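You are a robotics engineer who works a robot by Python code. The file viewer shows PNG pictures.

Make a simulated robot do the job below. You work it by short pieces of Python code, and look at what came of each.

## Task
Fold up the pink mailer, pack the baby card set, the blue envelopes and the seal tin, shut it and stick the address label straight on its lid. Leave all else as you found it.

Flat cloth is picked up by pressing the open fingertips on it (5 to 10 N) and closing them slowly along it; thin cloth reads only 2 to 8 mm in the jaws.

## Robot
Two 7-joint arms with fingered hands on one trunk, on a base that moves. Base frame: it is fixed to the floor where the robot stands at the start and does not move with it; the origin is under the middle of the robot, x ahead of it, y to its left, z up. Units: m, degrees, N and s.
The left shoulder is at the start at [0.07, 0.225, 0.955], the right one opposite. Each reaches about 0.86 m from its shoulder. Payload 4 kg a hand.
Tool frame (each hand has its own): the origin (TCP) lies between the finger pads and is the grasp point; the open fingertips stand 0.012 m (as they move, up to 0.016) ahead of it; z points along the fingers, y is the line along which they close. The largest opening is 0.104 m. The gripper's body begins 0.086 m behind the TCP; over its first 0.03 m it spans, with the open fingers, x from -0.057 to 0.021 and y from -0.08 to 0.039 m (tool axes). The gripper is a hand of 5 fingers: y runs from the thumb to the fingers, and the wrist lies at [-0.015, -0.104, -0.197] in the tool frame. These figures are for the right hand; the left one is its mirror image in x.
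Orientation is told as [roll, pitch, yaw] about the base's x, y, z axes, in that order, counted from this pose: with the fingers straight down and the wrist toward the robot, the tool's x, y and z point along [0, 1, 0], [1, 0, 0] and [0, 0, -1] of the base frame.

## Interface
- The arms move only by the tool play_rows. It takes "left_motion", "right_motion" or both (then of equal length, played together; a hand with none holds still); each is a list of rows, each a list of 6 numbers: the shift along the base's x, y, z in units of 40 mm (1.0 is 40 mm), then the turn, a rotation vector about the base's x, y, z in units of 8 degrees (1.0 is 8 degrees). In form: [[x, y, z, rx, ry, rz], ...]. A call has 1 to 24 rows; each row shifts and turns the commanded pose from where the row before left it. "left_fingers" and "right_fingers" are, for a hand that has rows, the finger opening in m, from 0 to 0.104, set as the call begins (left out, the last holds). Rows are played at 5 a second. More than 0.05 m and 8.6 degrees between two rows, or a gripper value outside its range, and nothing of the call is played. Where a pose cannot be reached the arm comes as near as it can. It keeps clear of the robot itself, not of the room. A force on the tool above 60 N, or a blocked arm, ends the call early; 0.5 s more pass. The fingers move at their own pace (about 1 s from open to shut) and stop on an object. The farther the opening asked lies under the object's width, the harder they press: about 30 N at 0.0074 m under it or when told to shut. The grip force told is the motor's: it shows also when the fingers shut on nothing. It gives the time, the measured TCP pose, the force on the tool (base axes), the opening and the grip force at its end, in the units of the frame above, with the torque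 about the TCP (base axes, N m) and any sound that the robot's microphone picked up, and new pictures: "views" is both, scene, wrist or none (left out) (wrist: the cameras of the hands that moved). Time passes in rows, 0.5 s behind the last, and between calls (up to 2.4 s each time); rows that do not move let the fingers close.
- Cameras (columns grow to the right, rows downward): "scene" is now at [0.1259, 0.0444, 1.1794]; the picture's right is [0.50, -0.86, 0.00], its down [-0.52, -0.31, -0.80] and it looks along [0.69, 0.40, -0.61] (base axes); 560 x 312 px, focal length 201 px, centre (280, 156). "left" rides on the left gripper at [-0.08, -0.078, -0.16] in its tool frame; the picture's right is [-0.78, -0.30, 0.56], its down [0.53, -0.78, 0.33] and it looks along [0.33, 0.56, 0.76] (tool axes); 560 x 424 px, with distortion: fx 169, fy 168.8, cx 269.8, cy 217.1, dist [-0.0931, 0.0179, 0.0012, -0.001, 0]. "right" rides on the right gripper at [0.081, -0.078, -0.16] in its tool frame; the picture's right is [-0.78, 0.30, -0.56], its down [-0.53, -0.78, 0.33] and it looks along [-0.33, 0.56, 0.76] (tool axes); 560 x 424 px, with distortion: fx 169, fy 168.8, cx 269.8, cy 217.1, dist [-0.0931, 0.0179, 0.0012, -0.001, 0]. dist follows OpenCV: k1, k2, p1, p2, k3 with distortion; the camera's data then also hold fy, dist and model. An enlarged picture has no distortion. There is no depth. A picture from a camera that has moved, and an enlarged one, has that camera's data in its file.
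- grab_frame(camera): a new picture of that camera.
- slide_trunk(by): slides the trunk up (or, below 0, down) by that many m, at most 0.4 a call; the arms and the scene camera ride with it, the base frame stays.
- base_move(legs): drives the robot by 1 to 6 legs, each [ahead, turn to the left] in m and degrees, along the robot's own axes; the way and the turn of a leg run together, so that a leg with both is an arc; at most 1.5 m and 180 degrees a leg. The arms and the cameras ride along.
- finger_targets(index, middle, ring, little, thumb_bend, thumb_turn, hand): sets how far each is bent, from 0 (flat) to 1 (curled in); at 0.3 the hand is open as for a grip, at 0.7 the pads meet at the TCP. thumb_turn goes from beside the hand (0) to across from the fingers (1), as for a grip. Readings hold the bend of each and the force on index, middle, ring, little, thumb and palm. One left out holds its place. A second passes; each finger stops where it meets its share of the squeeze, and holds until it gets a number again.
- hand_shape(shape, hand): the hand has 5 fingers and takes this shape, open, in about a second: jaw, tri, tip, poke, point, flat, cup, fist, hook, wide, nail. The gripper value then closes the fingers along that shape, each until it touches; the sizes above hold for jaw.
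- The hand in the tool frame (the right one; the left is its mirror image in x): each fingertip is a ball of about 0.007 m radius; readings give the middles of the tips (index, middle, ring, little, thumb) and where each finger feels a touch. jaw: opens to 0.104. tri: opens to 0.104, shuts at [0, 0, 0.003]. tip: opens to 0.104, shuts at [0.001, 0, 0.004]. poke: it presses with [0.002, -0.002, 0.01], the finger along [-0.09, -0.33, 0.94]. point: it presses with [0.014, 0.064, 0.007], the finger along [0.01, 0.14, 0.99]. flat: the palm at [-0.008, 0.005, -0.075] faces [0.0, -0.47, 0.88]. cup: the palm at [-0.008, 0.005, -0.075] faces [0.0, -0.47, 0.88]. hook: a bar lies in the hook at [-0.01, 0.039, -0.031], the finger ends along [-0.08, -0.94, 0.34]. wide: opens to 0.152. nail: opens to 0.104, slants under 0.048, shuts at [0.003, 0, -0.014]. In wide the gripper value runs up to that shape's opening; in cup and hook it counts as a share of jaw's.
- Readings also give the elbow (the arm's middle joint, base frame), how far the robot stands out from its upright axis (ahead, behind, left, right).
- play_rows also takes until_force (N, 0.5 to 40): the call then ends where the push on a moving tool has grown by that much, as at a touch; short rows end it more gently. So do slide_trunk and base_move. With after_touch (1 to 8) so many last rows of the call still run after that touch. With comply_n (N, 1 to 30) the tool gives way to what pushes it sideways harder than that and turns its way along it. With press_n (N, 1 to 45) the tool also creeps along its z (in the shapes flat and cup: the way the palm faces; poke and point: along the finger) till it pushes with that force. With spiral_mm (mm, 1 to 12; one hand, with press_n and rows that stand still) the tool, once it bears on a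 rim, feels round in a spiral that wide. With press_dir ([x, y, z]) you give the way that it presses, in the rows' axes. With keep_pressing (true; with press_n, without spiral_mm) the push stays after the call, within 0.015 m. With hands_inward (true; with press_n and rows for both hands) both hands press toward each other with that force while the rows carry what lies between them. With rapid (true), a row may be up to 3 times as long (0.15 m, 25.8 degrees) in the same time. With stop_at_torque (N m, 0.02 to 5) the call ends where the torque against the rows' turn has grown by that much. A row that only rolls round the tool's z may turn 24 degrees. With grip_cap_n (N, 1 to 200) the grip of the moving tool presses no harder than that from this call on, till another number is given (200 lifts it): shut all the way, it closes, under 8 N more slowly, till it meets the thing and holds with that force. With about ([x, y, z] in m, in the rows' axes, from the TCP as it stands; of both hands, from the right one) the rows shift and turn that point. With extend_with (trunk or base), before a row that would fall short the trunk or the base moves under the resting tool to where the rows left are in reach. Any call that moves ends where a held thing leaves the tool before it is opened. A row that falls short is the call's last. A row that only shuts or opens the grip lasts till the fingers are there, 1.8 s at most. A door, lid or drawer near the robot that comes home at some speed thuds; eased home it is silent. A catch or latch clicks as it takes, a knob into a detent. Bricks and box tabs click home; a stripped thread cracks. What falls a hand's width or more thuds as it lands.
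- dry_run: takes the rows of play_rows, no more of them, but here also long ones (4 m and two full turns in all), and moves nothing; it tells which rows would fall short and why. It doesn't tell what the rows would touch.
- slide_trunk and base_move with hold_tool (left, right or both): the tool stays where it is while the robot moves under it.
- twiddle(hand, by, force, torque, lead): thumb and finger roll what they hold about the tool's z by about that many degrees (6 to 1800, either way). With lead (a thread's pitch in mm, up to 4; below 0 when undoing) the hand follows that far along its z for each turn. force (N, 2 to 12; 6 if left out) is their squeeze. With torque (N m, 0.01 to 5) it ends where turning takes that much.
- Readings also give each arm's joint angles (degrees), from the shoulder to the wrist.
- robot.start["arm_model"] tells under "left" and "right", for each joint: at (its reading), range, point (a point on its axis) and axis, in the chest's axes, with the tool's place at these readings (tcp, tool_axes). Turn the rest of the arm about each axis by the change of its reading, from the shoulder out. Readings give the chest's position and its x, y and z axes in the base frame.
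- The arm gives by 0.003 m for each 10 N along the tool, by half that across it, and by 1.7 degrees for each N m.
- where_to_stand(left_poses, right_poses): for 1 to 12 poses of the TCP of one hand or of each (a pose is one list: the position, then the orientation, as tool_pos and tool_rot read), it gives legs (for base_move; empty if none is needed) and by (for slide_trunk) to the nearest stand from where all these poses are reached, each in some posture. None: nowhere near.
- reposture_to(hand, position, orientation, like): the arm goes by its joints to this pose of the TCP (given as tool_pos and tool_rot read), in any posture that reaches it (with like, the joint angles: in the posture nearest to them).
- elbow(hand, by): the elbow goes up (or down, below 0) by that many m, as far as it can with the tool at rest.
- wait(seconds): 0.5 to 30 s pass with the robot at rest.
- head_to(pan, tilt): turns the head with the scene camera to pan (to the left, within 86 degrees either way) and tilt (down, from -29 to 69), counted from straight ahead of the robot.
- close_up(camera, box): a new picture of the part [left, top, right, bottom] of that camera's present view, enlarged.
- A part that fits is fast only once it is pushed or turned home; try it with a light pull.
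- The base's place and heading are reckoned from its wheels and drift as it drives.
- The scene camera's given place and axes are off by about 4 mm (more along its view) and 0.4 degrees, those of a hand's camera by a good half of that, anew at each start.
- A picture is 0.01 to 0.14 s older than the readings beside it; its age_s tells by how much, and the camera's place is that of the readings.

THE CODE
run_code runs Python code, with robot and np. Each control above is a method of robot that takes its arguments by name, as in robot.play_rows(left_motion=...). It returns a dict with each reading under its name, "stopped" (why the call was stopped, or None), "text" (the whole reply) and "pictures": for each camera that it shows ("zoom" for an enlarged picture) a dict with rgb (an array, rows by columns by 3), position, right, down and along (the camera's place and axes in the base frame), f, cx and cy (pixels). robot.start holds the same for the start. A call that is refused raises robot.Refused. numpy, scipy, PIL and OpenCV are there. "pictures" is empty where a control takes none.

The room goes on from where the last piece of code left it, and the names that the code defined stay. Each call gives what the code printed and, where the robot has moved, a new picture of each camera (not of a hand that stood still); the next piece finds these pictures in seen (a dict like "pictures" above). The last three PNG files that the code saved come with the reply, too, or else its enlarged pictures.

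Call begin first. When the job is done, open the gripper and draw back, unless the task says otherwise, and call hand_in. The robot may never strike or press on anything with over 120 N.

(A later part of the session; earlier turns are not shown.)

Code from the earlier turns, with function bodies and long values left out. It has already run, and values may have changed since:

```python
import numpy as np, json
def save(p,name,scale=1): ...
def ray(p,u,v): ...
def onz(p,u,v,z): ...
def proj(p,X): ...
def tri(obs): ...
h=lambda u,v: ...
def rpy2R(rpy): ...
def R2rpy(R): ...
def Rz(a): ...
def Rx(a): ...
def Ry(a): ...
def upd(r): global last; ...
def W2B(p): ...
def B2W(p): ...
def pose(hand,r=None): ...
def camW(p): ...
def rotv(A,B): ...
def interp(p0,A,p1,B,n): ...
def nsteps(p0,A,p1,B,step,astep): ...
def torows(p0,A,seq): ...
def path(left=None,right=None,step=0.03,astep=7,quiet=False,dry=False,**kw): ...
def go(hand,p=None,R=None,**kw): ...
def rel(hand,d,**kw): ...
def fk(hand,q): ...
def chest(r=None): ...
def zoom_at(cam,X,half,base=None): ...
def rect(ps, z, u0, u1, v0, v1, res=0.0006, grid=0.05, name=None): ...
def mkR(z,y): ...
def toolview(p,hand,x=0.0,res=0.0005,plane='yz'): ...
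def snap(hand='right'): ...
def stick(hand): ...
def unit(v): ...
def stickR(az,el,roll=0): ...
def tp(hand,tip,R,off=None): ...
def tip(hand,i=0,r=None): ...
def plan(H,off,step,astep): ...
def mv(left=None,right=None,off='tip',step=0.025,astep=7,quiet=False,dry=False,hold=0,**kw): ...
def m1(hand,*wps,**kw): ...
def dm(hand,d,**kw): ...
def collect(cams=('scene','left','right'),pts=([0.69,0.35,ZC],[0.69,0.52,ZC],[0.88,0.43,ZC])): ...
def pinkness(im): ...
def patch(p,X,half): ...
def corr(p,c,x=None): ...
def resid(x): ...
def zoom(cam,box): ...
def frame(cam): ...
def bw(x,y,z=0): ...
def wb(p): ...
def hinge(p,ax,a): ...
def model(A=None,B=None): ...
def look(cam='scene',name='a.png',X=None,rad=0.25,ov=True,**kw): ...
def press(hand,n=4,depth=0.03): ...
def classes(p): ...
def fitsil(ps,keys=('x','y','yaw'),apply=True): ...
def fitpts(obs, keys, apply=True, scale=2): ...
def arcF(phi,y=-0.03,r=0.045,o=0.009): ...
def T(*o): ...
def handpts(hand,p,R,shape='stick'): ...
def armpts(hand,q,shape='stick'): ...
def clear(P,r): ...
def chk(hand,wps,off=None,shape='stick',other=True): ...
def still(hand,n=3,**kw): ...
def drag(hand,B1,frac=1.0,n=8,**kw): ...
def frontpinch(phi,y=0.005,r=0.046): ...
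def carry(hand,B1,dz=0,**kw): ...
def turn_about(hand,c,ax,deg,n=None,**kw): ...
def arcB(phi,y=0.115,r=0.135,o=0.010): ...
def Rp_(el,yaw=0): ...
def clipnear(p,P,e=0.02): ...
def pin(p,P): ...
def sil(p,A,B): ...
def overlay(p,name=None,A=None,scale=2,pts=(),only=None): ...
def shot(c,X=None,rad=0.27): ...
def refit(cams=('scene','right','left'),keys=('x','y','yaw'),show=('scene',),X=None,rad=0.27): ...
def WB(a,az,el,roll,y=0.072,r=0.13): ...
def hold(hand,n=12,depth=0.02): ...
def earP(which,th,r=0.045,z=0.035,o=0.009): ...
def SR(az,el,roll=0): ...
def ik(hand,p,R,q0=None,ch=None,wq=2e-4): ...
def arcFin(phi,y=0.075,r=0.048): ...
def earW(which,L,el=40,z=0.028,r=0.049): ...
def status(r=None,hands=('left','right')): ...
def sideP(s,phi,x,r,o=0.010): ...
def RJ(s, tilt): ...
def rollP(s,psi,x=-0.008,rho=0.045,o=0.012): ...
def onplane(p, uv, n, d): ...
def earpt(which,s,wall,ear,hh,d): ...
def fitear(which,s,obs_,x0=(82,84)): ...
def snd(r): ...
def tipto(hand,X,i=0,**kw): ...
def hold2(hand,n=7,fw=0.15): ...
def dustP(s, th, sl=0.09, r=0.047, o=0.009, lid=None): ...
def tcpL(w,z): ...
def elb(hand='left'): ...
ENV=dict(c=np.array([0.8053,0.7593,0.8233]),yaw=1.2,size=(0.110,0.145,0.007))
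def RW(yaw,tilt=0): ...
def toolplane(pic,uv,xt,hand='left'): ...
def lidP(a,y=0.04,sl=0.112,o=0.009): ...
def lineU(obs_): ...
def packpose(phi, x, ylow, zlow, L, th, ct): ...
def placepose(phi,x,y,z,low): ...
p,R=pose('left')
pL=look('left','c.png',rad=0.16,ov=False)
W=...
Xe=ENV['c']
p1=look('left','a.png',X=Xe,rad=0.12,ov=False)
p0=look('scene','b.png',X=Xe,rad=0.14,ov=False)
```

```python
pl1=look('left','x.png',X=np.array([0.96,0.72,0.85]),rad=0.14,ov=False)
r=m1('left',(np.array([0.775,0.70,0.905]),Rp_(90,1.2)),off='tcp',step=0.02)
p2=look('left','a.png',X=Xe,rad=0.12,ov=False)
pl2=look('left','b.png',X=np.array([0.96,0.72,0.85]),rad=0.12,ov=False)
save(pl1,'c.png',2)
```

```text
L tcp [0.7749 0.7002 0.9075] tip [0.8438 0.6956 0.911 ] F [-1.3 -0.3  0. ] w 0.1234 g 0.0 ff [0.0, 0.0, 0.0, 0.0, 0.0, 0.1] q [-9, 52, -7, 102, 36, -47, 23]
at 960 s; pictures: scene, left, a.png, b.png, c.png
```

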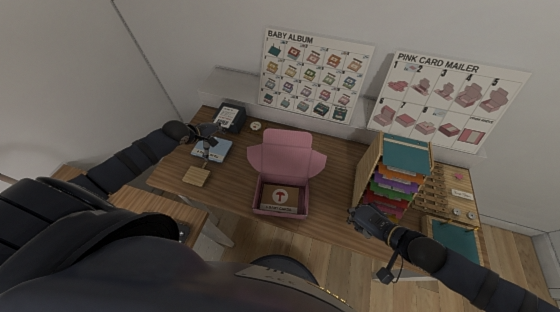

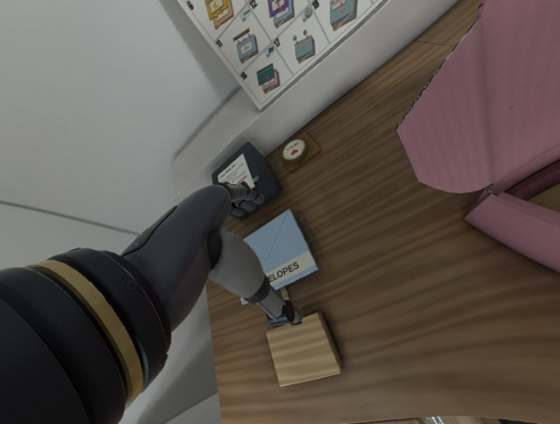

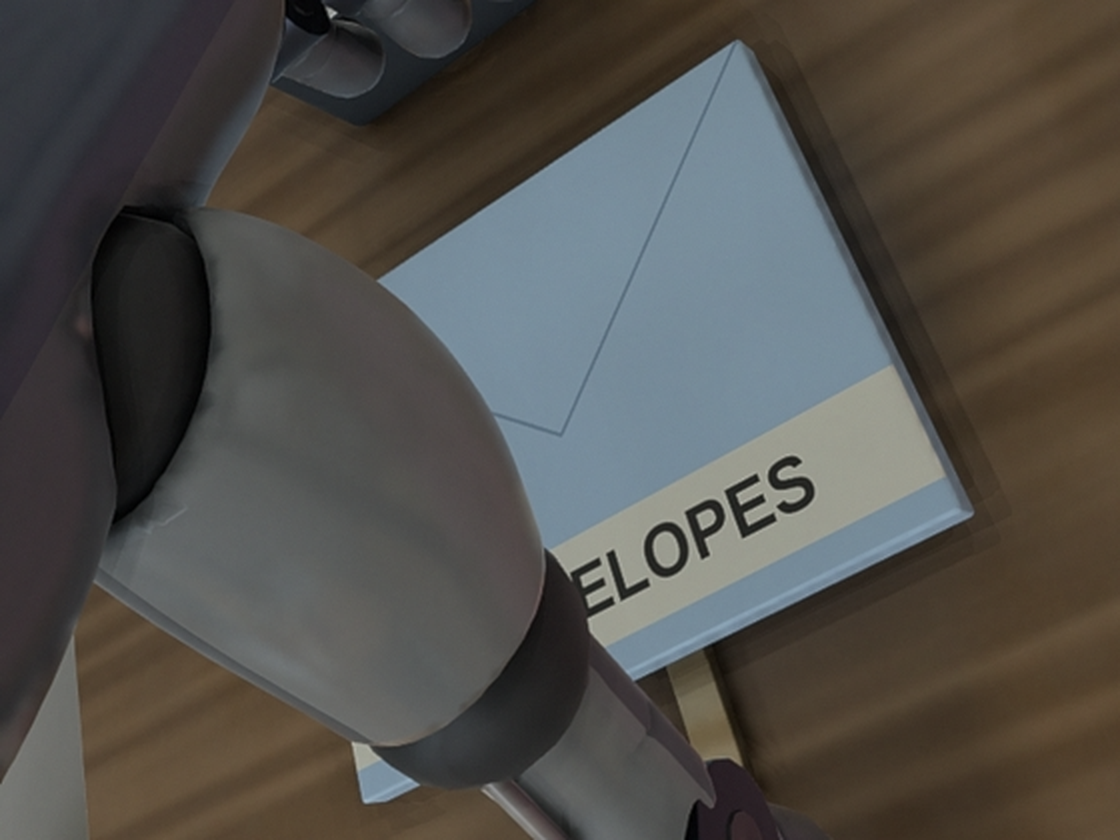

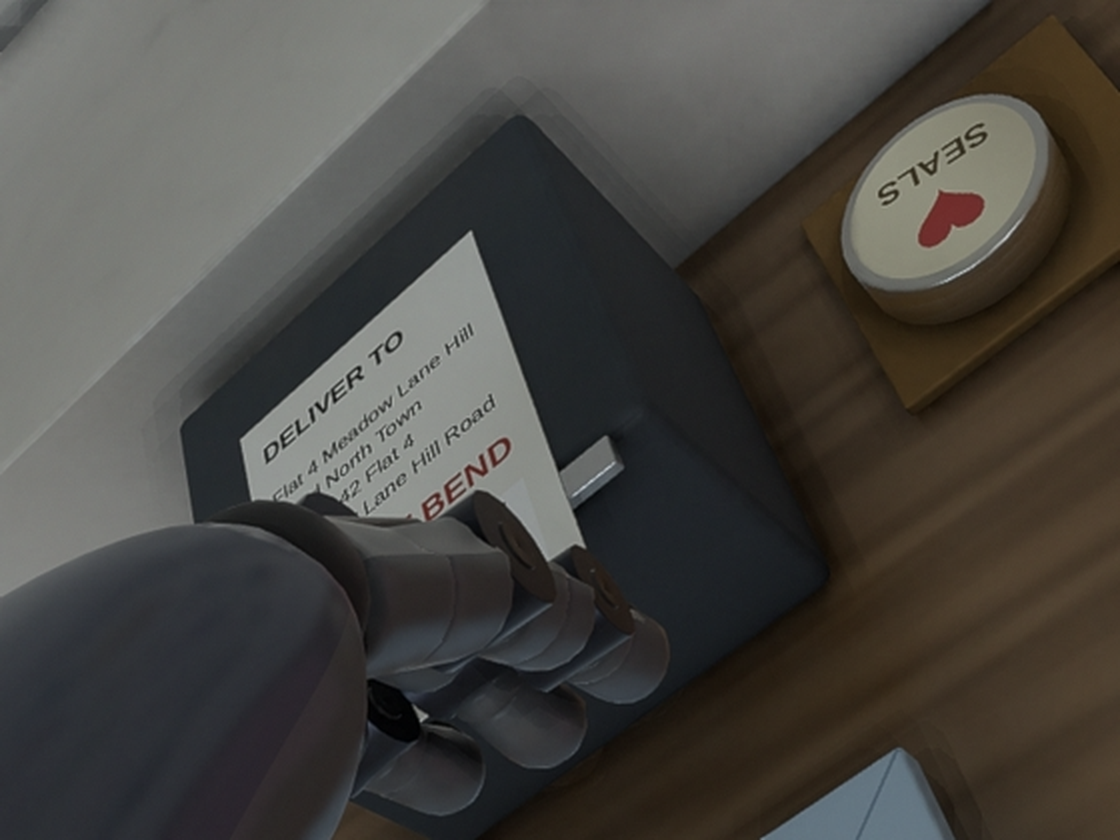

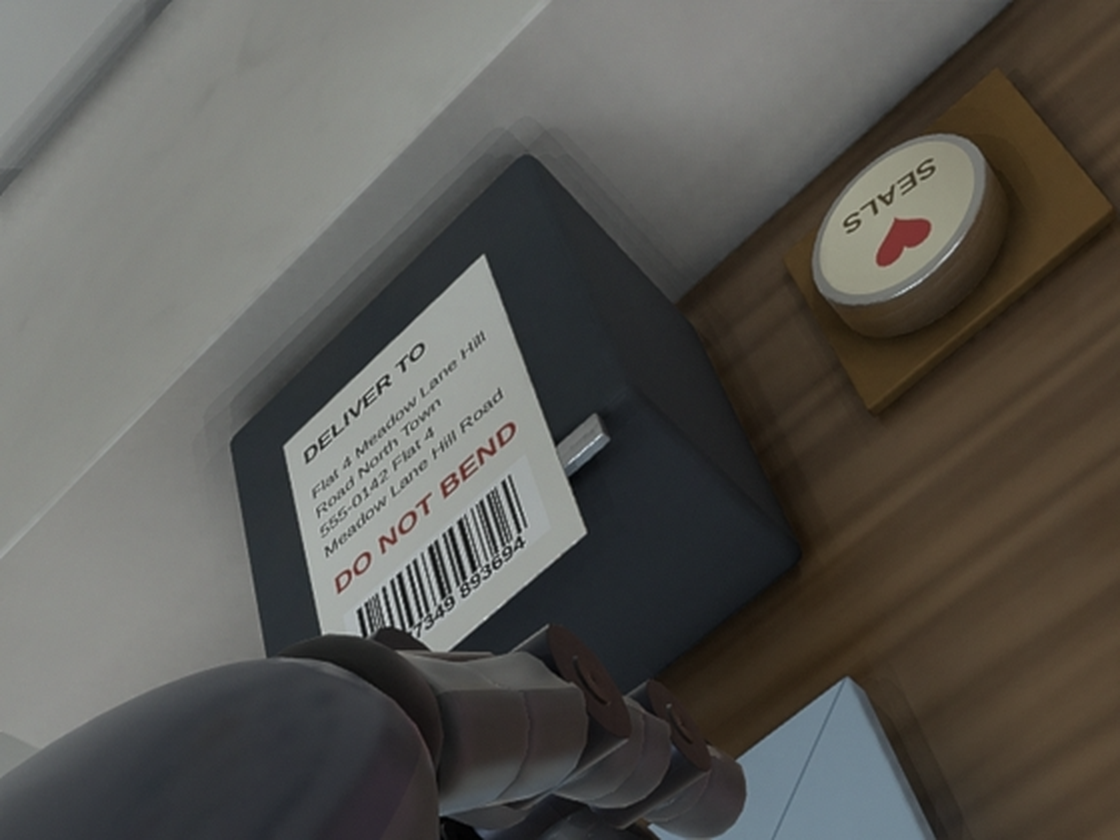

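```python
print('env BR',T((p1,742,49),(p2,736,42),(p0,801,249)), T((p1,742,49),(p2,736,42)))
print('env V',T((p1,570,434),(p2,562,434),(p0,553,327)), T((p1,570,434),(p2,562,434)))
print('env stripe',T((p1,877,330),(p2,891,366),(p0,706,421)),T((p1,921,421),(p2,944,476),(p0,680,476)))
print('env BL',T((p1,296,388),(p0,458,159)))
for nm,p,uv in [('BR',p2,(736,42)),('FR',p2,(958,510)),('FL',p2,(363,797)),('BL',p1,(296,388)),('FR1',p1,(936,449))]: print(nm,onz(p,*h(*uv),0.827).round(4))
print('label BR',T((pl1,485,255),(pl2,471,232)),'BL',T((pl1,284,445),(pl2,240,439)),'FR',T((pl1,586,534),(p0,753,85)))
print('label FL',onz(p0,*h(567,38),0.868))
print('heart tip',T((pl1,896,217),(pl2,941,191),(p0,1077,58)))
print('mat',T((pl1,872,408),(pl2,912,406),(p0,978,127)),T((pl1,786,262),(pl2,803,224)),T((pl1,997,69),(pl2,1052,17)))
print('printer FR bottom',T((pl1,800,560),(pl2,829,582),(p0,872,153)))
still('left',3)
```

```text
env BR (array([0.8594, 0.6871, 0.8295]), [0.0007, 0.0008, 0.0007]) (array([0.8566, 0.686 , 0.8325]), [0.0005, 0.0005])
env V (array([0.798 , 0.7566, 0.8304]), [0.0007, 0.0001, 0.0006]) (array([0.798 , 0.7564, 0.83  ]), [0.0004, 0.0004])
env stripe (array([0.778 , 0.6844, 0.832 ]), [0.0009, 0.0005, 0.0008]) (array([0.7569, 0.6845, 0.8292]), [0.0006, 0.0006, 0.0003])
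env BL (array([0.8579, 0.8311, 0.8277]), [0.0008, 0.0008])
BR [0.8604 0.6881 0.827 ]
FR [0.7513 0.686  0.827 ]
FL [0.7494 0.83   0.827 ]
BL [0.8587 0.8308 0.827 ]
FR1 [0.7518 0.6841 0.827 ]
label BR (array([0.9906, 0.7098, 0.8853]), [0.0005, 0.0005]) BL (array([0.9897, 0.7819, 0.8857]), [0.0002, 0.0002]) FR (array([0.8929, 0.7119, 0.8773]), [0.0005, 0.0005])
label FL [0.8978 0.7944 0.868 ]
heart tip (array([0.9859, 0.6281, 0.8211]), [0.001, 0.001, 0.001])
mat (array([0.9509, 0.6581, 0.8071]), [0.0006, 0.0006, 0.0005]) (array([1.0296, 0.661 , 0.8025]), [0.0005, 0.0005]) (array([1.023 , 0.5869, 0.8092]), [0.0008, 0.0008])
printer FR bottom (array([0.9265, 0.6935, 0.8036]), [0.0009, 0.0013, 0.0015])
L tcp [0.7751 0.7001 0.9075] tip [0.8441 0.6955 0.9112] F [-0.1  0.2 -0.2] w 0.1234 g 0.1 ff [0.1, 0.0, 0.0, 0.0, 0.0, 0.0] q [-10, 52, -7, 102, 36, -47, 23]
at 961 s; pictures: scene
```

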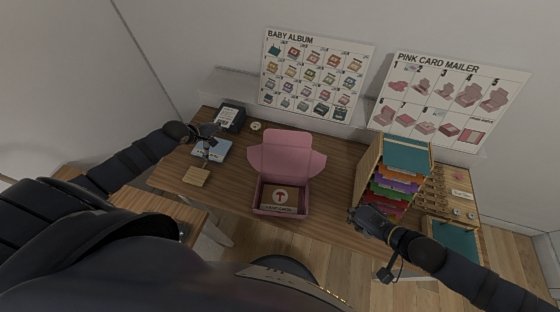

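```python
Re=Rp_(90,1.0)
r=m1('left',(np.array([0.740,0.745,0.87]),Re),(np.array([0.740,0.745,0.845]),Re),off='tcp',step=0.015,left_fingers=0.121)
r=dm('left',[0,0,-0.016],step=0.0015,until_force=1.0)
print([tip('left',i).round(4) for i in range(5)])
look('left','a.png',X=Xe,rad=0.12,ov=False)
```

```text
L tcp [0.7402 0.7429 0.8427] tip [0.8075 0.738  0.8446] F [-0.4 -0.4 -0.7] w 0.1218 g 0.0 ff [0.0, 0.0, 0.1, 0.1, 0.1, 0.0] q [-15, 53, -8, 92, 40, -33, 16]
L tcp [0.7393 0.7447 0.8325] tip [0.8065 0.7399 0.8346] F [ 0.1 -0.4  0.9] w 0.1218 g 0.1 ff [0.1, 0.3, 0.0, 0.0, 0.1, 0.1] q [-15, 52, -9, 90, 40, -32, 15]
  >> stopped in row 8 (left hand): the force on the tool changed by as much as was asked; the commanded pose now lies on the row's line, as far along as the tool got ["stopped in row 8 (left hand): the force on the tool changed by as much as was asked; the commanded pose now lies on the row's line, as far along as the tool got"]
[array([0.8065, 0.7399, 0.8346]), array([0.8073, 0.7568, 0.834 ]), array([0.8066, 0.7731, 0.8379]), array([0.8036, 0.7887, 0.858 ]), array([0.6726, 0.7436, 0.8352])]
at 965 s; pictures: scene, left, a.png
```

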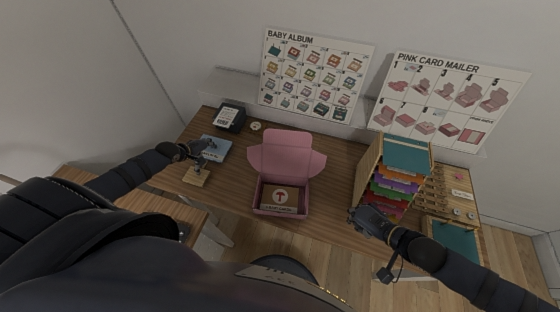

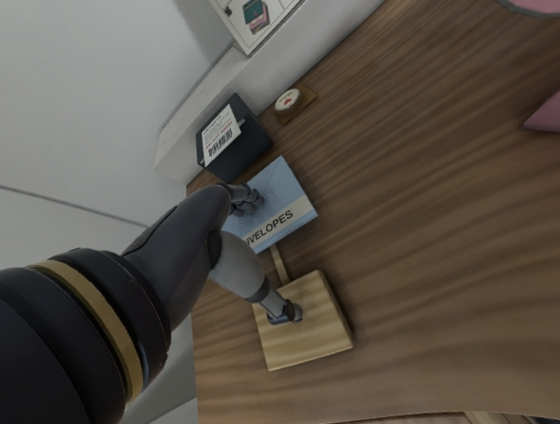

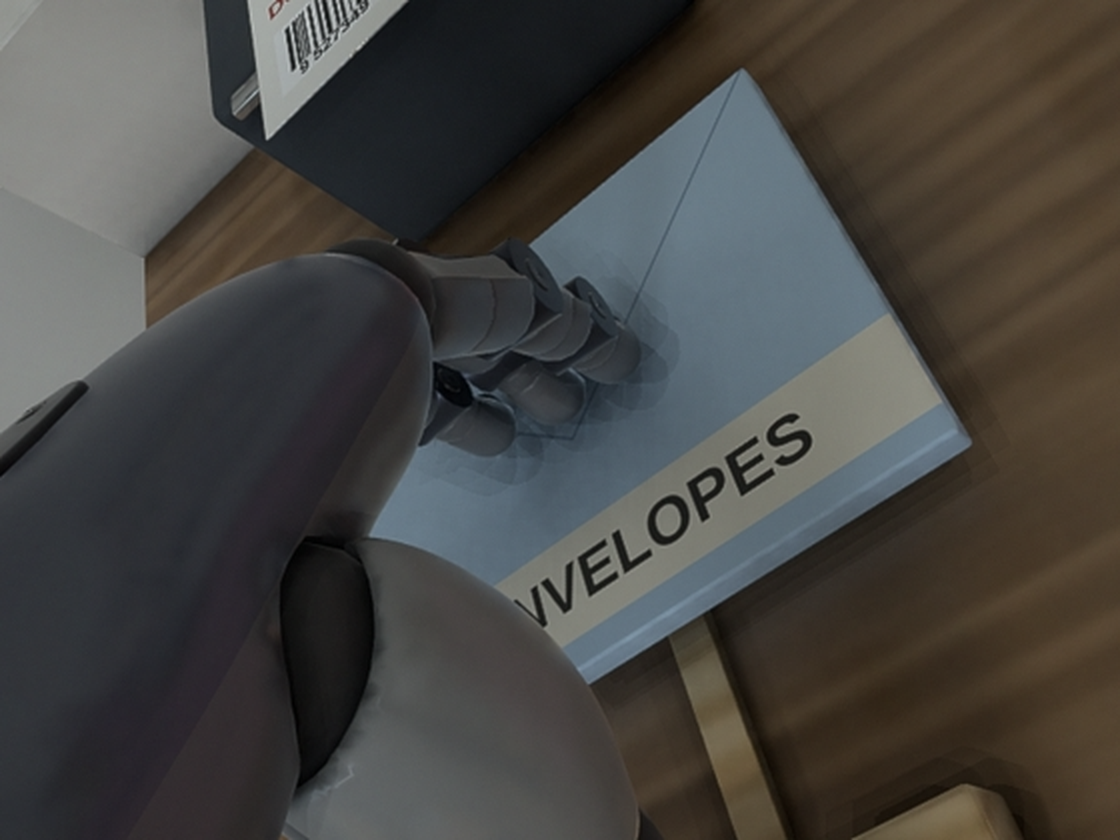

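```python
dm('left',[0,0,0.012],step=0.006,quiet=True)
G=np.array([0.8055,0.7015,0.8225])
r=m1('left',(np.array([0.775,0.7015,0.845]),Re),(G+[0,0,0.02],Re),off='tcp',step=0.012,until_force=2.0,hold=1)
print([tip('left',i).round(4) for i in range(5)])
p3=look('left','a.png',X=Xe,rad=0.12,ov=False);p4=look('scene','b.png',X=Xe+[0.03,-0.03,0],rad=0.12,ov=False)
print([onz(p3,*h(*uv),0.827).round(4) for uv in [(740,70)]])
```

```text
L tcp [0.8069 0.701  0.8441] tip [0.8742 0.6966 0.8459] F [0.5 0.1 0.4] w 0.1217 g 0.0 ff [0.0, 0.1, 0.0, 0.0, 0.1, 0.0] q [0, 45, -15, 86, 35, -41, 15]
[array([0.8742, 0.6966, 0.8459]), array([0.8749, 0.7135, 0.8452]), array([0.874 , 0.7298, 0.849 ]), array([0.8711, 0.7456, 0.869 ]), array([0.7402, 0.6994, 0.8471])]
[array([0.8525, 0.6937, 0.827 ])]
at 969 s; pictures: scene, left, a.png, b.png
```

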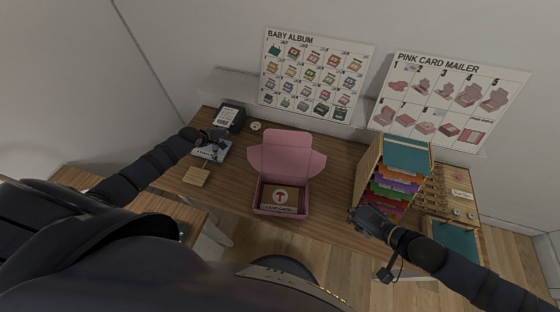

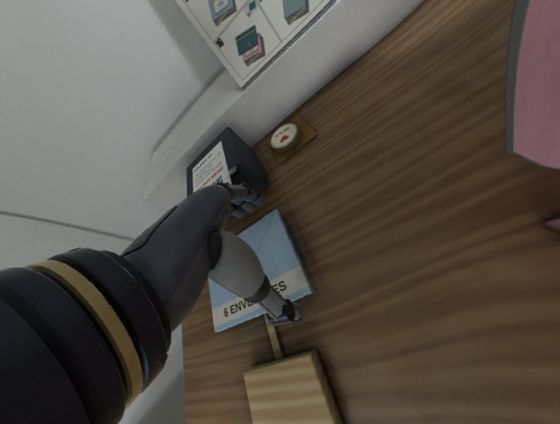

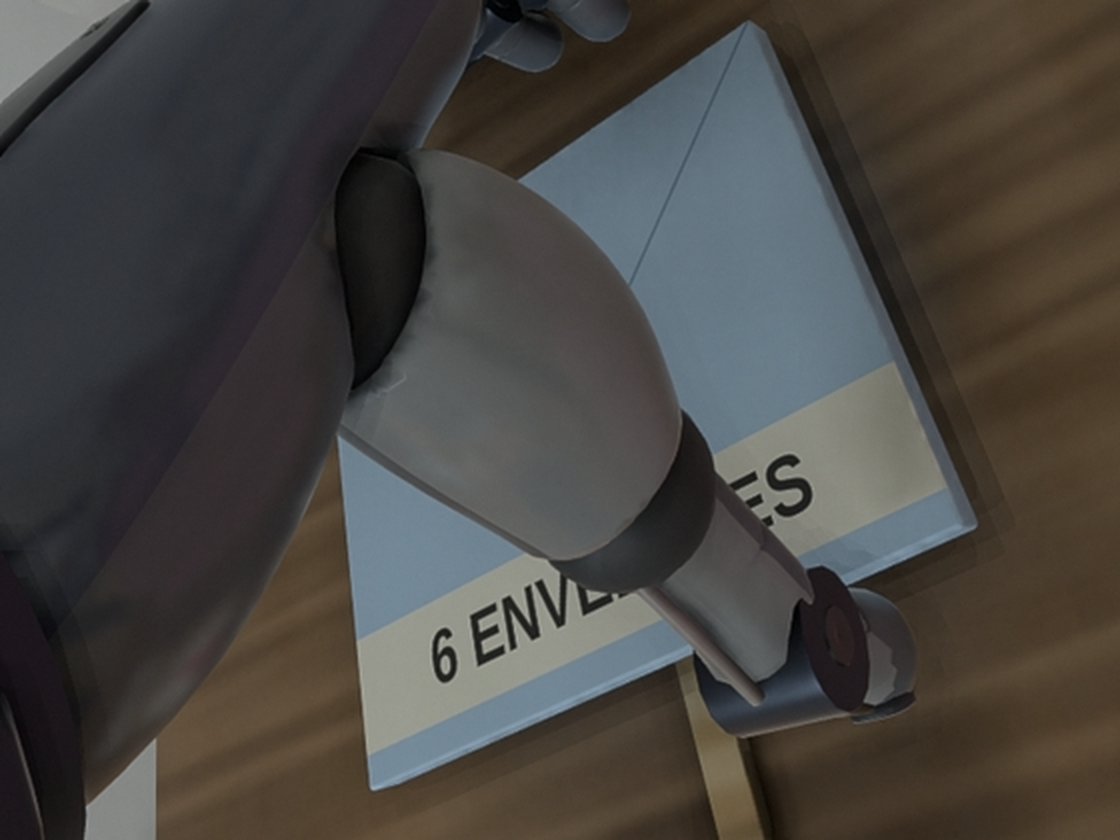

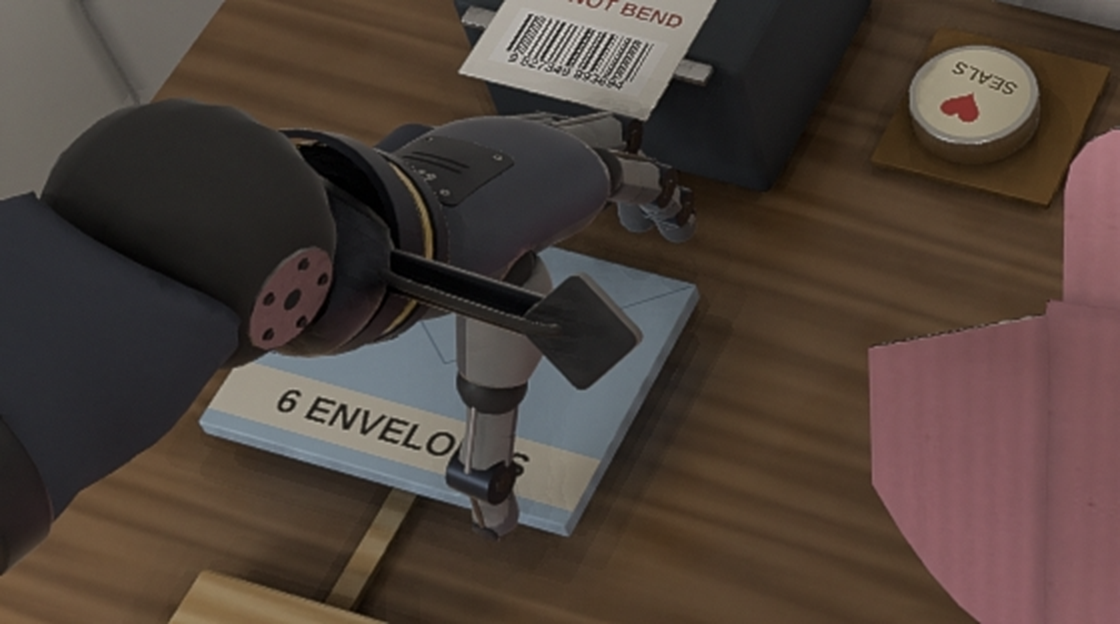

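```python
C=[onz(p3,*h(*uv),0.827) for uv in [(748,21),(964,521),(370,785)]];print(np.round(C,4))
G=np.array([(C[0][0]+C[1][0])/2-0.0005,(C[0][1]+C[1][1])/2+0.015,0.8225]);print(G)
r=m1('left',(G+[0,0,0.012],Re),(G,Re),off='tcp',step=0.004,until_force=1.5,hold=1)
print([tip('left',i).round(4) for i in range(5)])
p3=look('left','a.png',X=Xe,rad=0.12,ov=False);p4=look('scene','b.png',X=Xe+[0.03,-0.03,0],rad=0.12,ov=False)
```

```text
[[0.8625 0.6877 0.827 ]
 [0.753  0.6846 0.827 ]
 [0.7503 0.8309 0.827 ]]
[0.8073 0.7011 0.8225]
L tcp [0.8068 0.7019 0.82  ] tip [0.8741 0.6975 0.8217] F [-0.3 -0.2 -0.3] w 0.1217 g 0.0 ff [0.1, 0.0, 0.0, 0.0, 0.0, 0.0] q [2, 43, -16, 81, 35, -38, 13]
[array([0.8741, 0.6975, 0.8217]), array([0.8747, 0.7144, 0.821 ]), array([0.8739, 0.7307, 0.8247]), array([0.871 , 0.7465, 0.8448]), array([0.7401, 0.7003, 0.8231])]
at 971 s; pictures: scene, left, a.png, b.png
```

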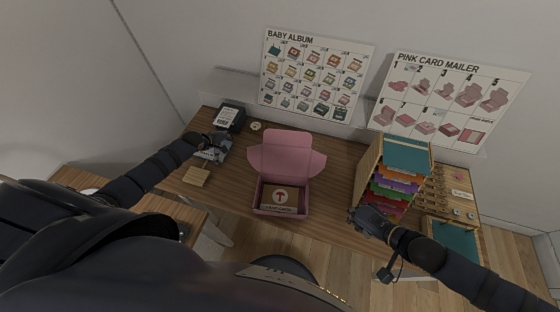

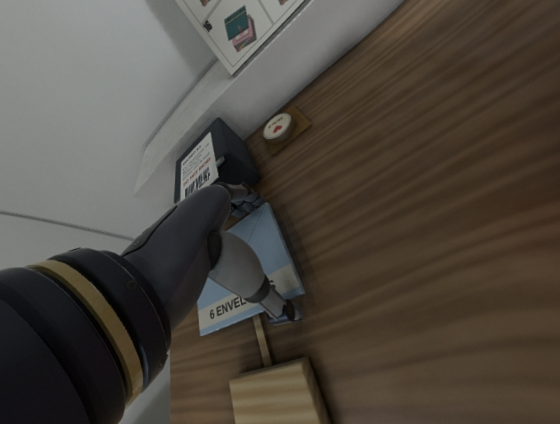

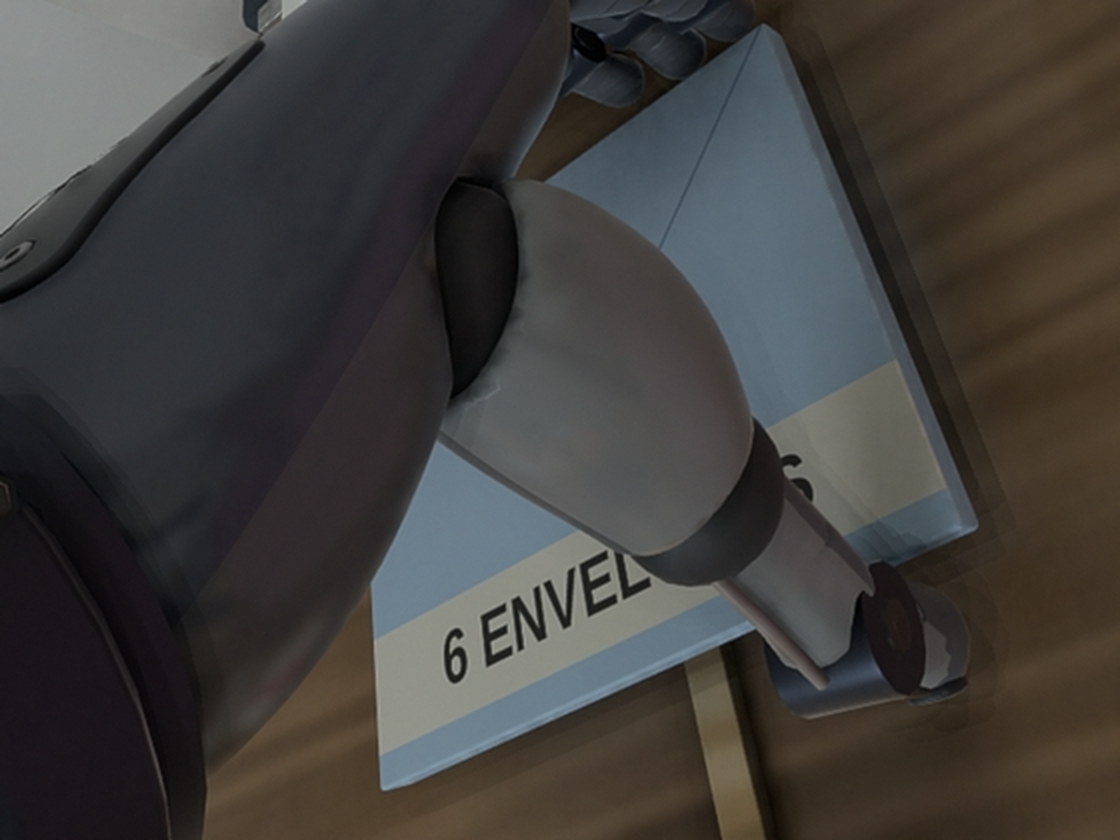

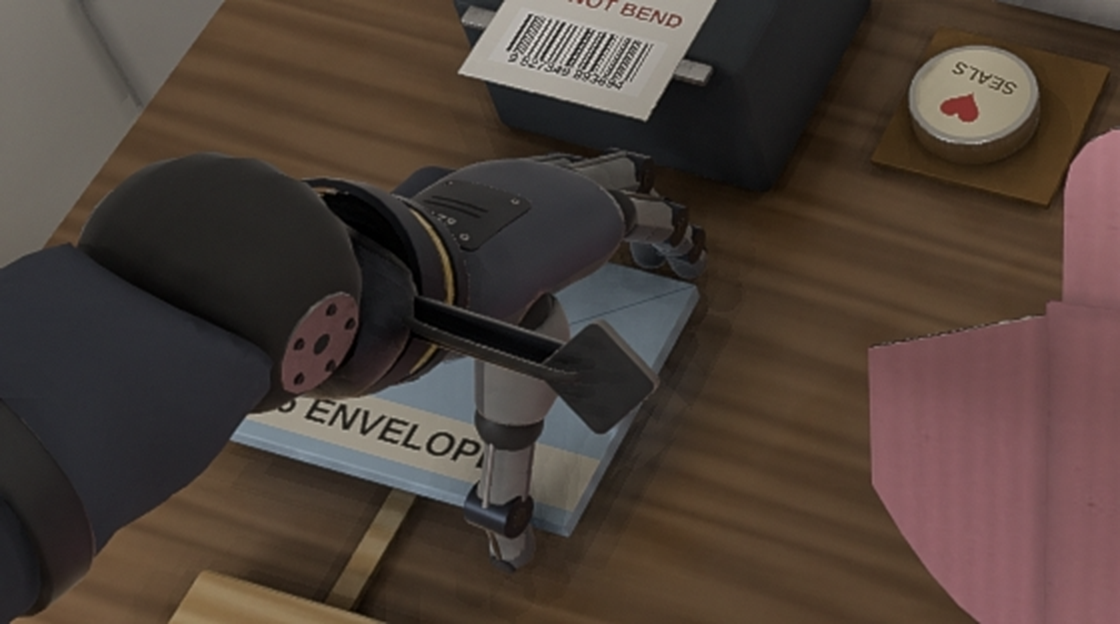

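```python
r=dm('left',[0,0,0.003],step=0.002,hold=2)
r=still('left',5,left_fingers=0.099,grip_cap_n=18)
print([tip('left',i).round(4) for i in range(5)],snd(r))
p3=look('left','a.png',X=Xe,rad=0.12,ov=False);p4=look('scene','b.png',X=Xe+[0.03,-0.03,0],rad=0.12,ov=False)
```

```text
L tcp [0.8065 0.7004 0.8228] tip [0.8738 0.696  0.8246] F [ 0.2 -0.5 -0. ] w 0.1217 g 0.0 ff [0.0, 0.1, 0.1, 0.0, 0.0, 0.0] q [1, 43, -16, 82, 35, -39, 14]
L tcp [0.8084 0.7011 0.8242] tip [0.8688 0.6964 0.8222] F [-0.  -0.1  0.9] w 0.0986 g 3.3 ff [6.6, 1.4, 1.6, 0.0, 8.9, 0.1] q [1, 43, -16, 82, 35, -39, 14]
[array([0.8688, 0.6964, 0.8222]), array([0.8671, 0.7131, 0.8205]), array([0.8667, 0.73  , 0.8245]), array([0.86  , 0.7459, 0.8412]), array([0.746 , 0.6992, 0.8233])] []
at 974 s; pictures: scene, left, a.png, b.png
```

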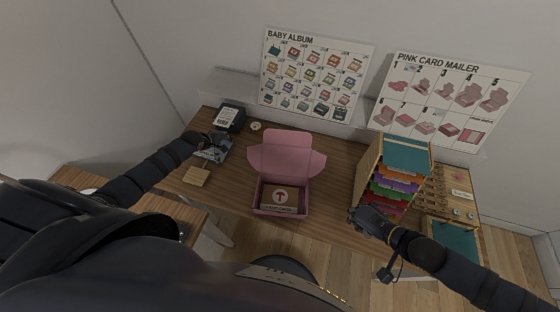

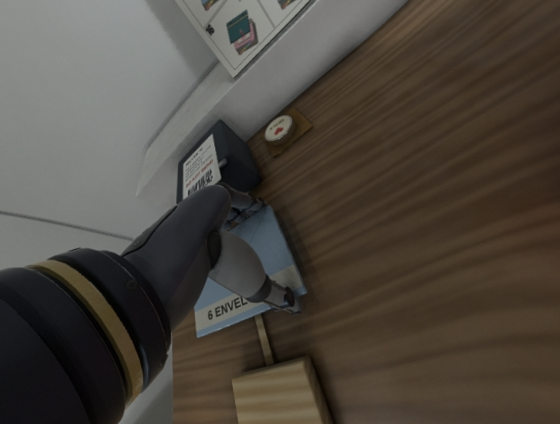

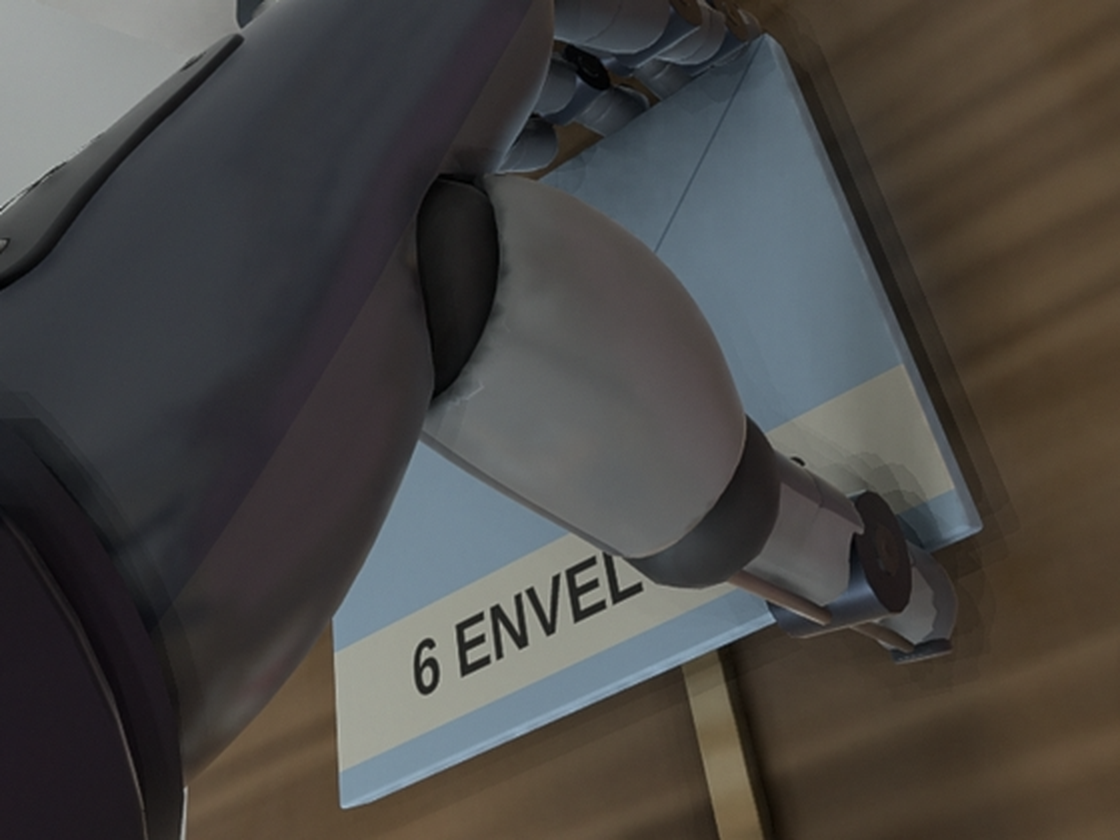

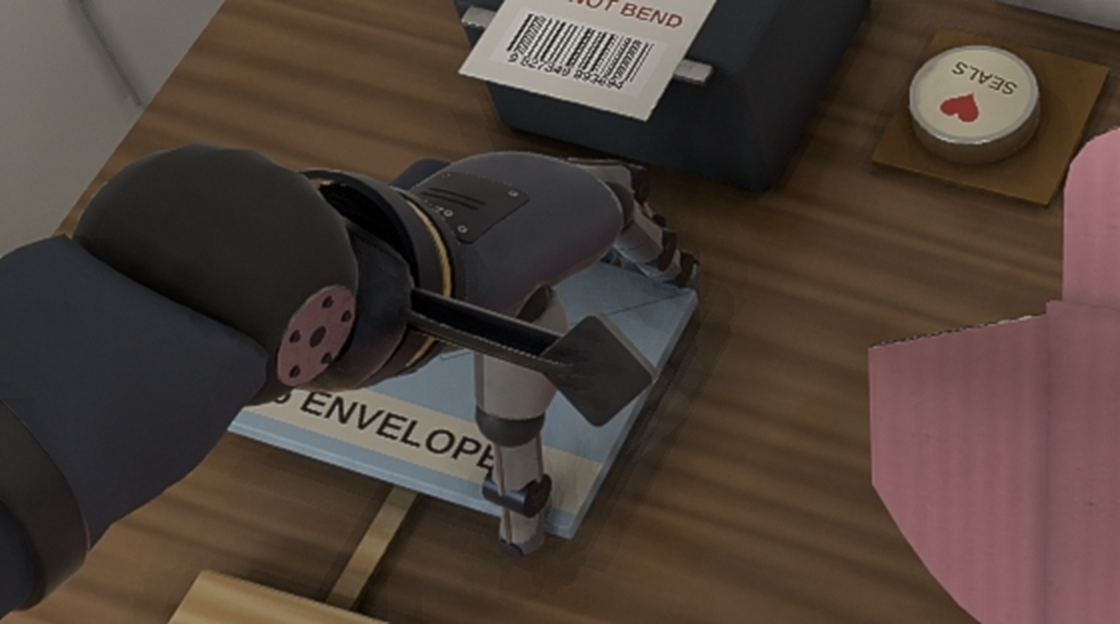

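```python
r=dm('left',[0,0,0.012],step=0.002,hold=3)
print([tip('left',i).round(4) for i in range(5)],snd(r))
p5=look('left','a.png',X=Xe+[0,0,0.012],rad=0.12,ov=False);p6=look('scene','b.png',X=Xe+[0.03,-0.03,0],rad=0.12,ov=False)
look('right','c.png',X=Xe,rad=0.1,ov=False)
```

```text
L tcp [0.8079 0.6996 0.836 ] tip [0.8656 0.6949 0.8331] F [ 0.1  0.  -0.2] w 0.0981 g 18.0 ff [8.6, 4.3, 1.7, 0.0, 15.2, 0.0] q [1, 44, -15, 84, 35, -40, 14]
[array([0.8656, 0.6949, 0.8331]), array([0.8658, 0.7116, 0.8319]), array([0.864 , 0.7288, 0.8362]), array([0.8596, 0.7444, 0.853 ]), array([0.7465, 0.6985, 0.8351])] []
at 976 s; pictures: scene, left, a.png, b.png, c.png
```

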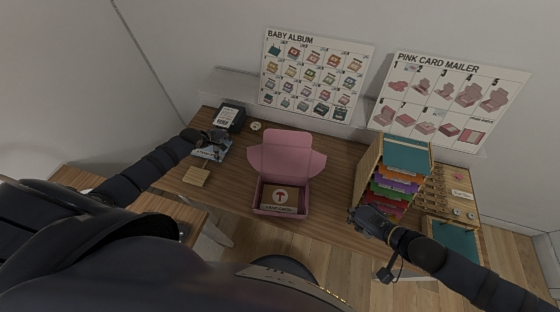

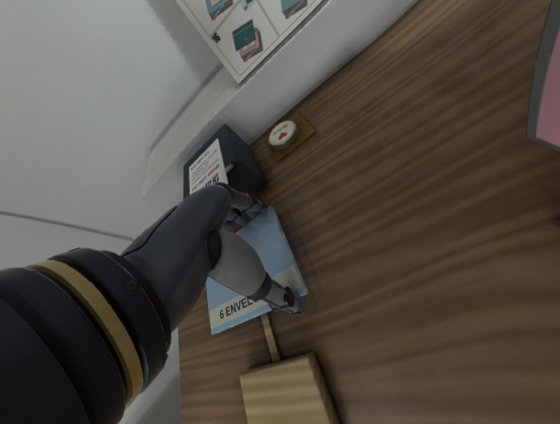

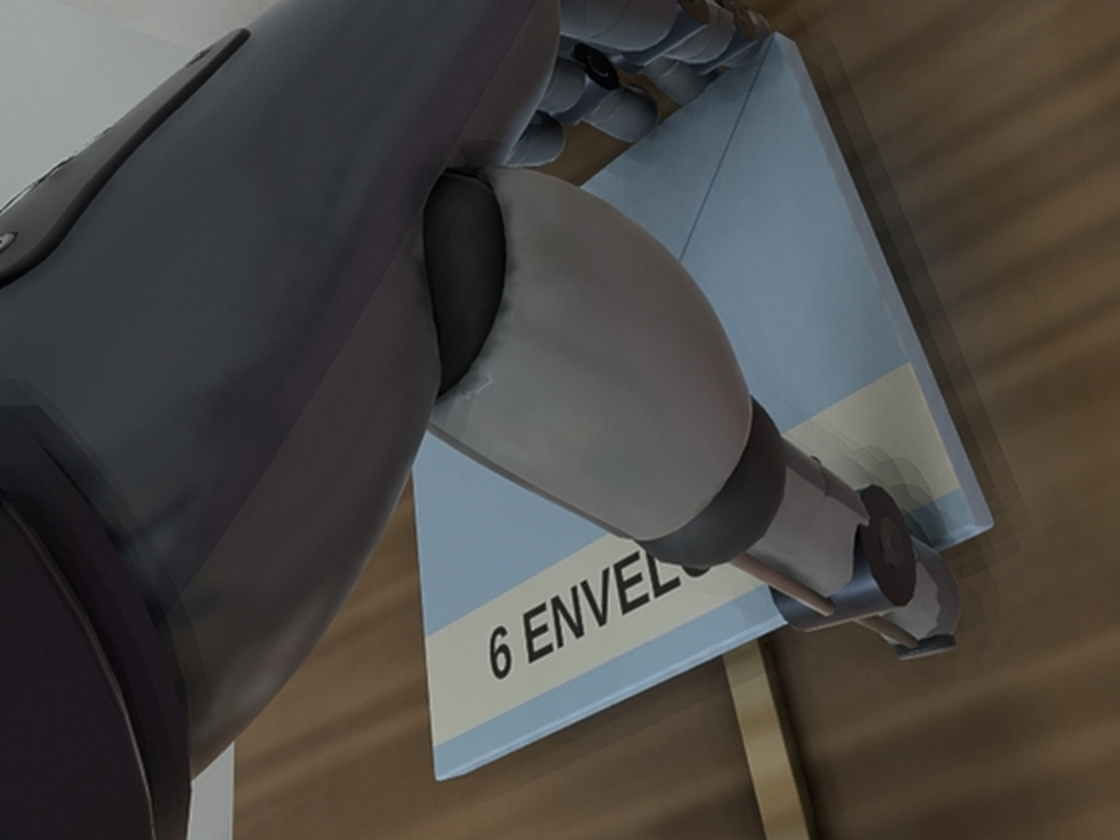

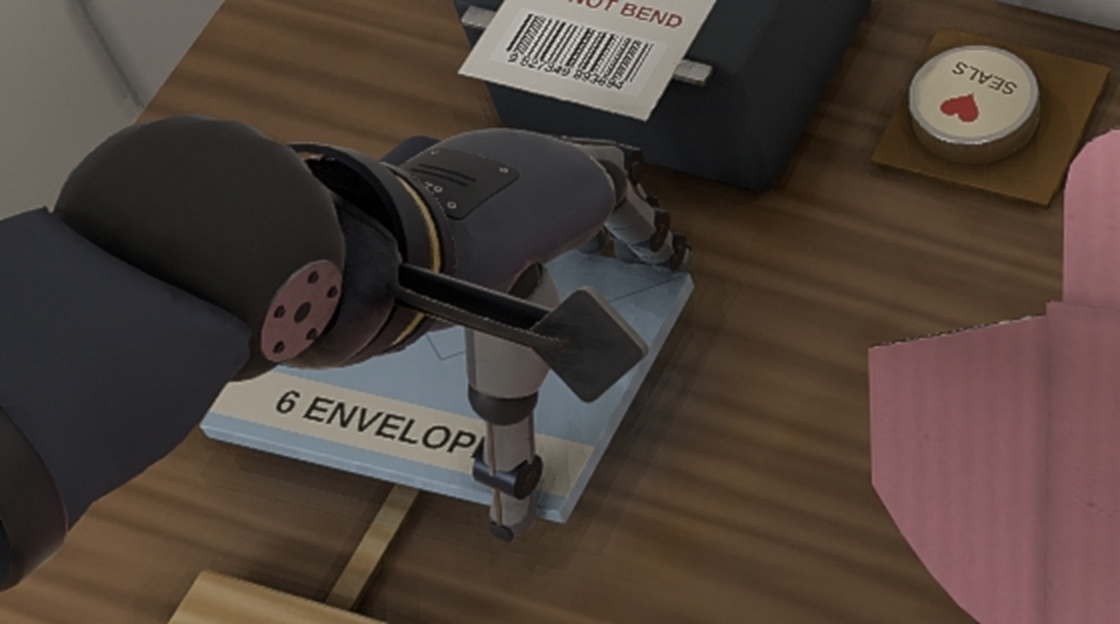

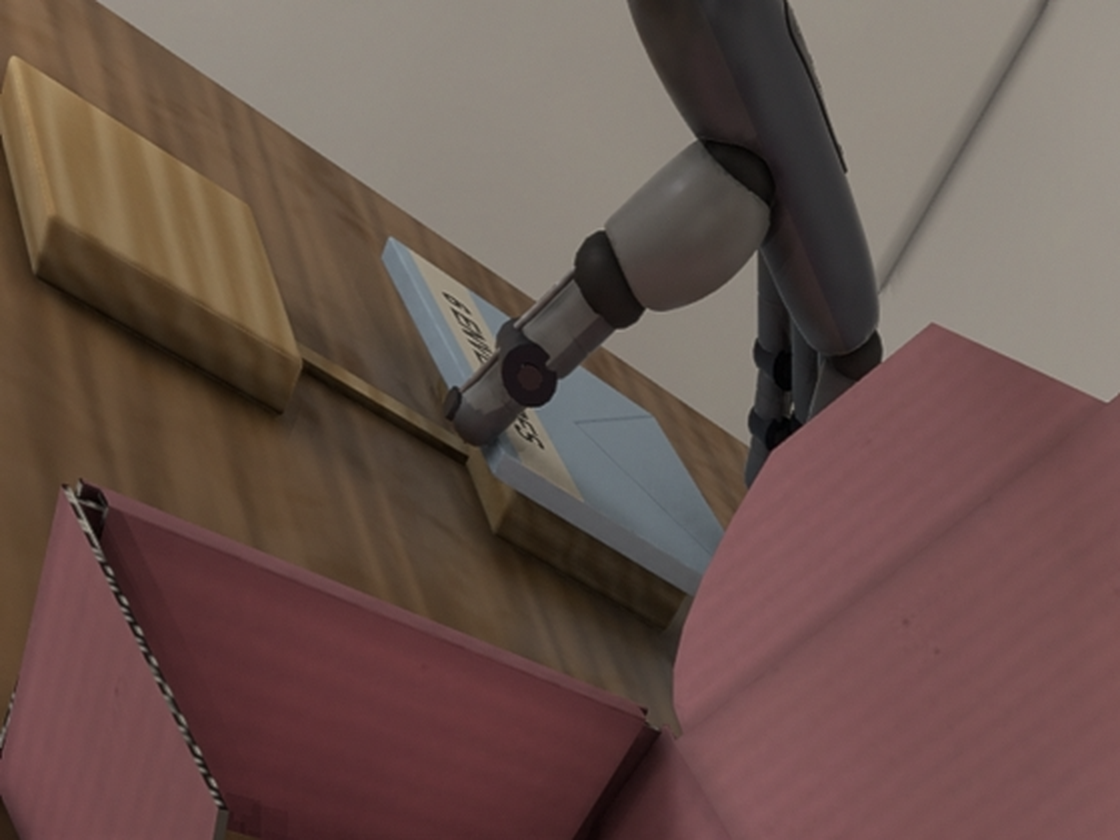

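```python
def envtilt(pic,uvs):
    # corners FR, FL on the tool plane y=front edge
    p,R=pose('left');out=[]
    for uv in uvs:
        o,d=ray(pic,*h(*uv));ot=R.T@(o-p);dt=R.T@d;t=(-0.0555-ot[1])/dt[1];out.append(ot+t*dt)
    return np.round(out,4)
print(envtilt(p5,[(976,519),(437,776)]))
r=dm('left',[0,0,0.010],step=0.002,hold=3)
print([tip('left',i).round(4) for i in range(5)],snd(r))
p5=look('left','a.png',X=Xe+[0,0,0.022],rad=0.12,ov=False);p6=look('scene','b.png',X=Xe+[0.03,-0.03,0],rad=0.12,ov=False)
look('right','c.png',X=Xe,rad=0.1,ov=False)
```

```text
[[-0.0165 -0.0555 -0.0023]
 [ 0.1356 -0.0555  0.0152]]
L tcp [0.8077 0.7023 0.8469] tip [0.8642 0.6974 0.8441] F [-0.2  0.2 -0.2] w 0.1025 g 14.5 ff [9.9, 3.9, 0.6, 0.0, 13.6, 0.0] q [0, 45, -14, 86, 35, -42, 15]
[array([0.8642, 0.6974, 0.8441]), array([0.8638, 0.7145, 0.843 ]), array([0.8603, 0.7322, 0.8465]), array([0.8583, 0.7467, 0.8629]), array([0.7463, 0.7009, 0.846 ])] []
at 978 s; pictures: scene, left, a.png, b.png, c.png
```

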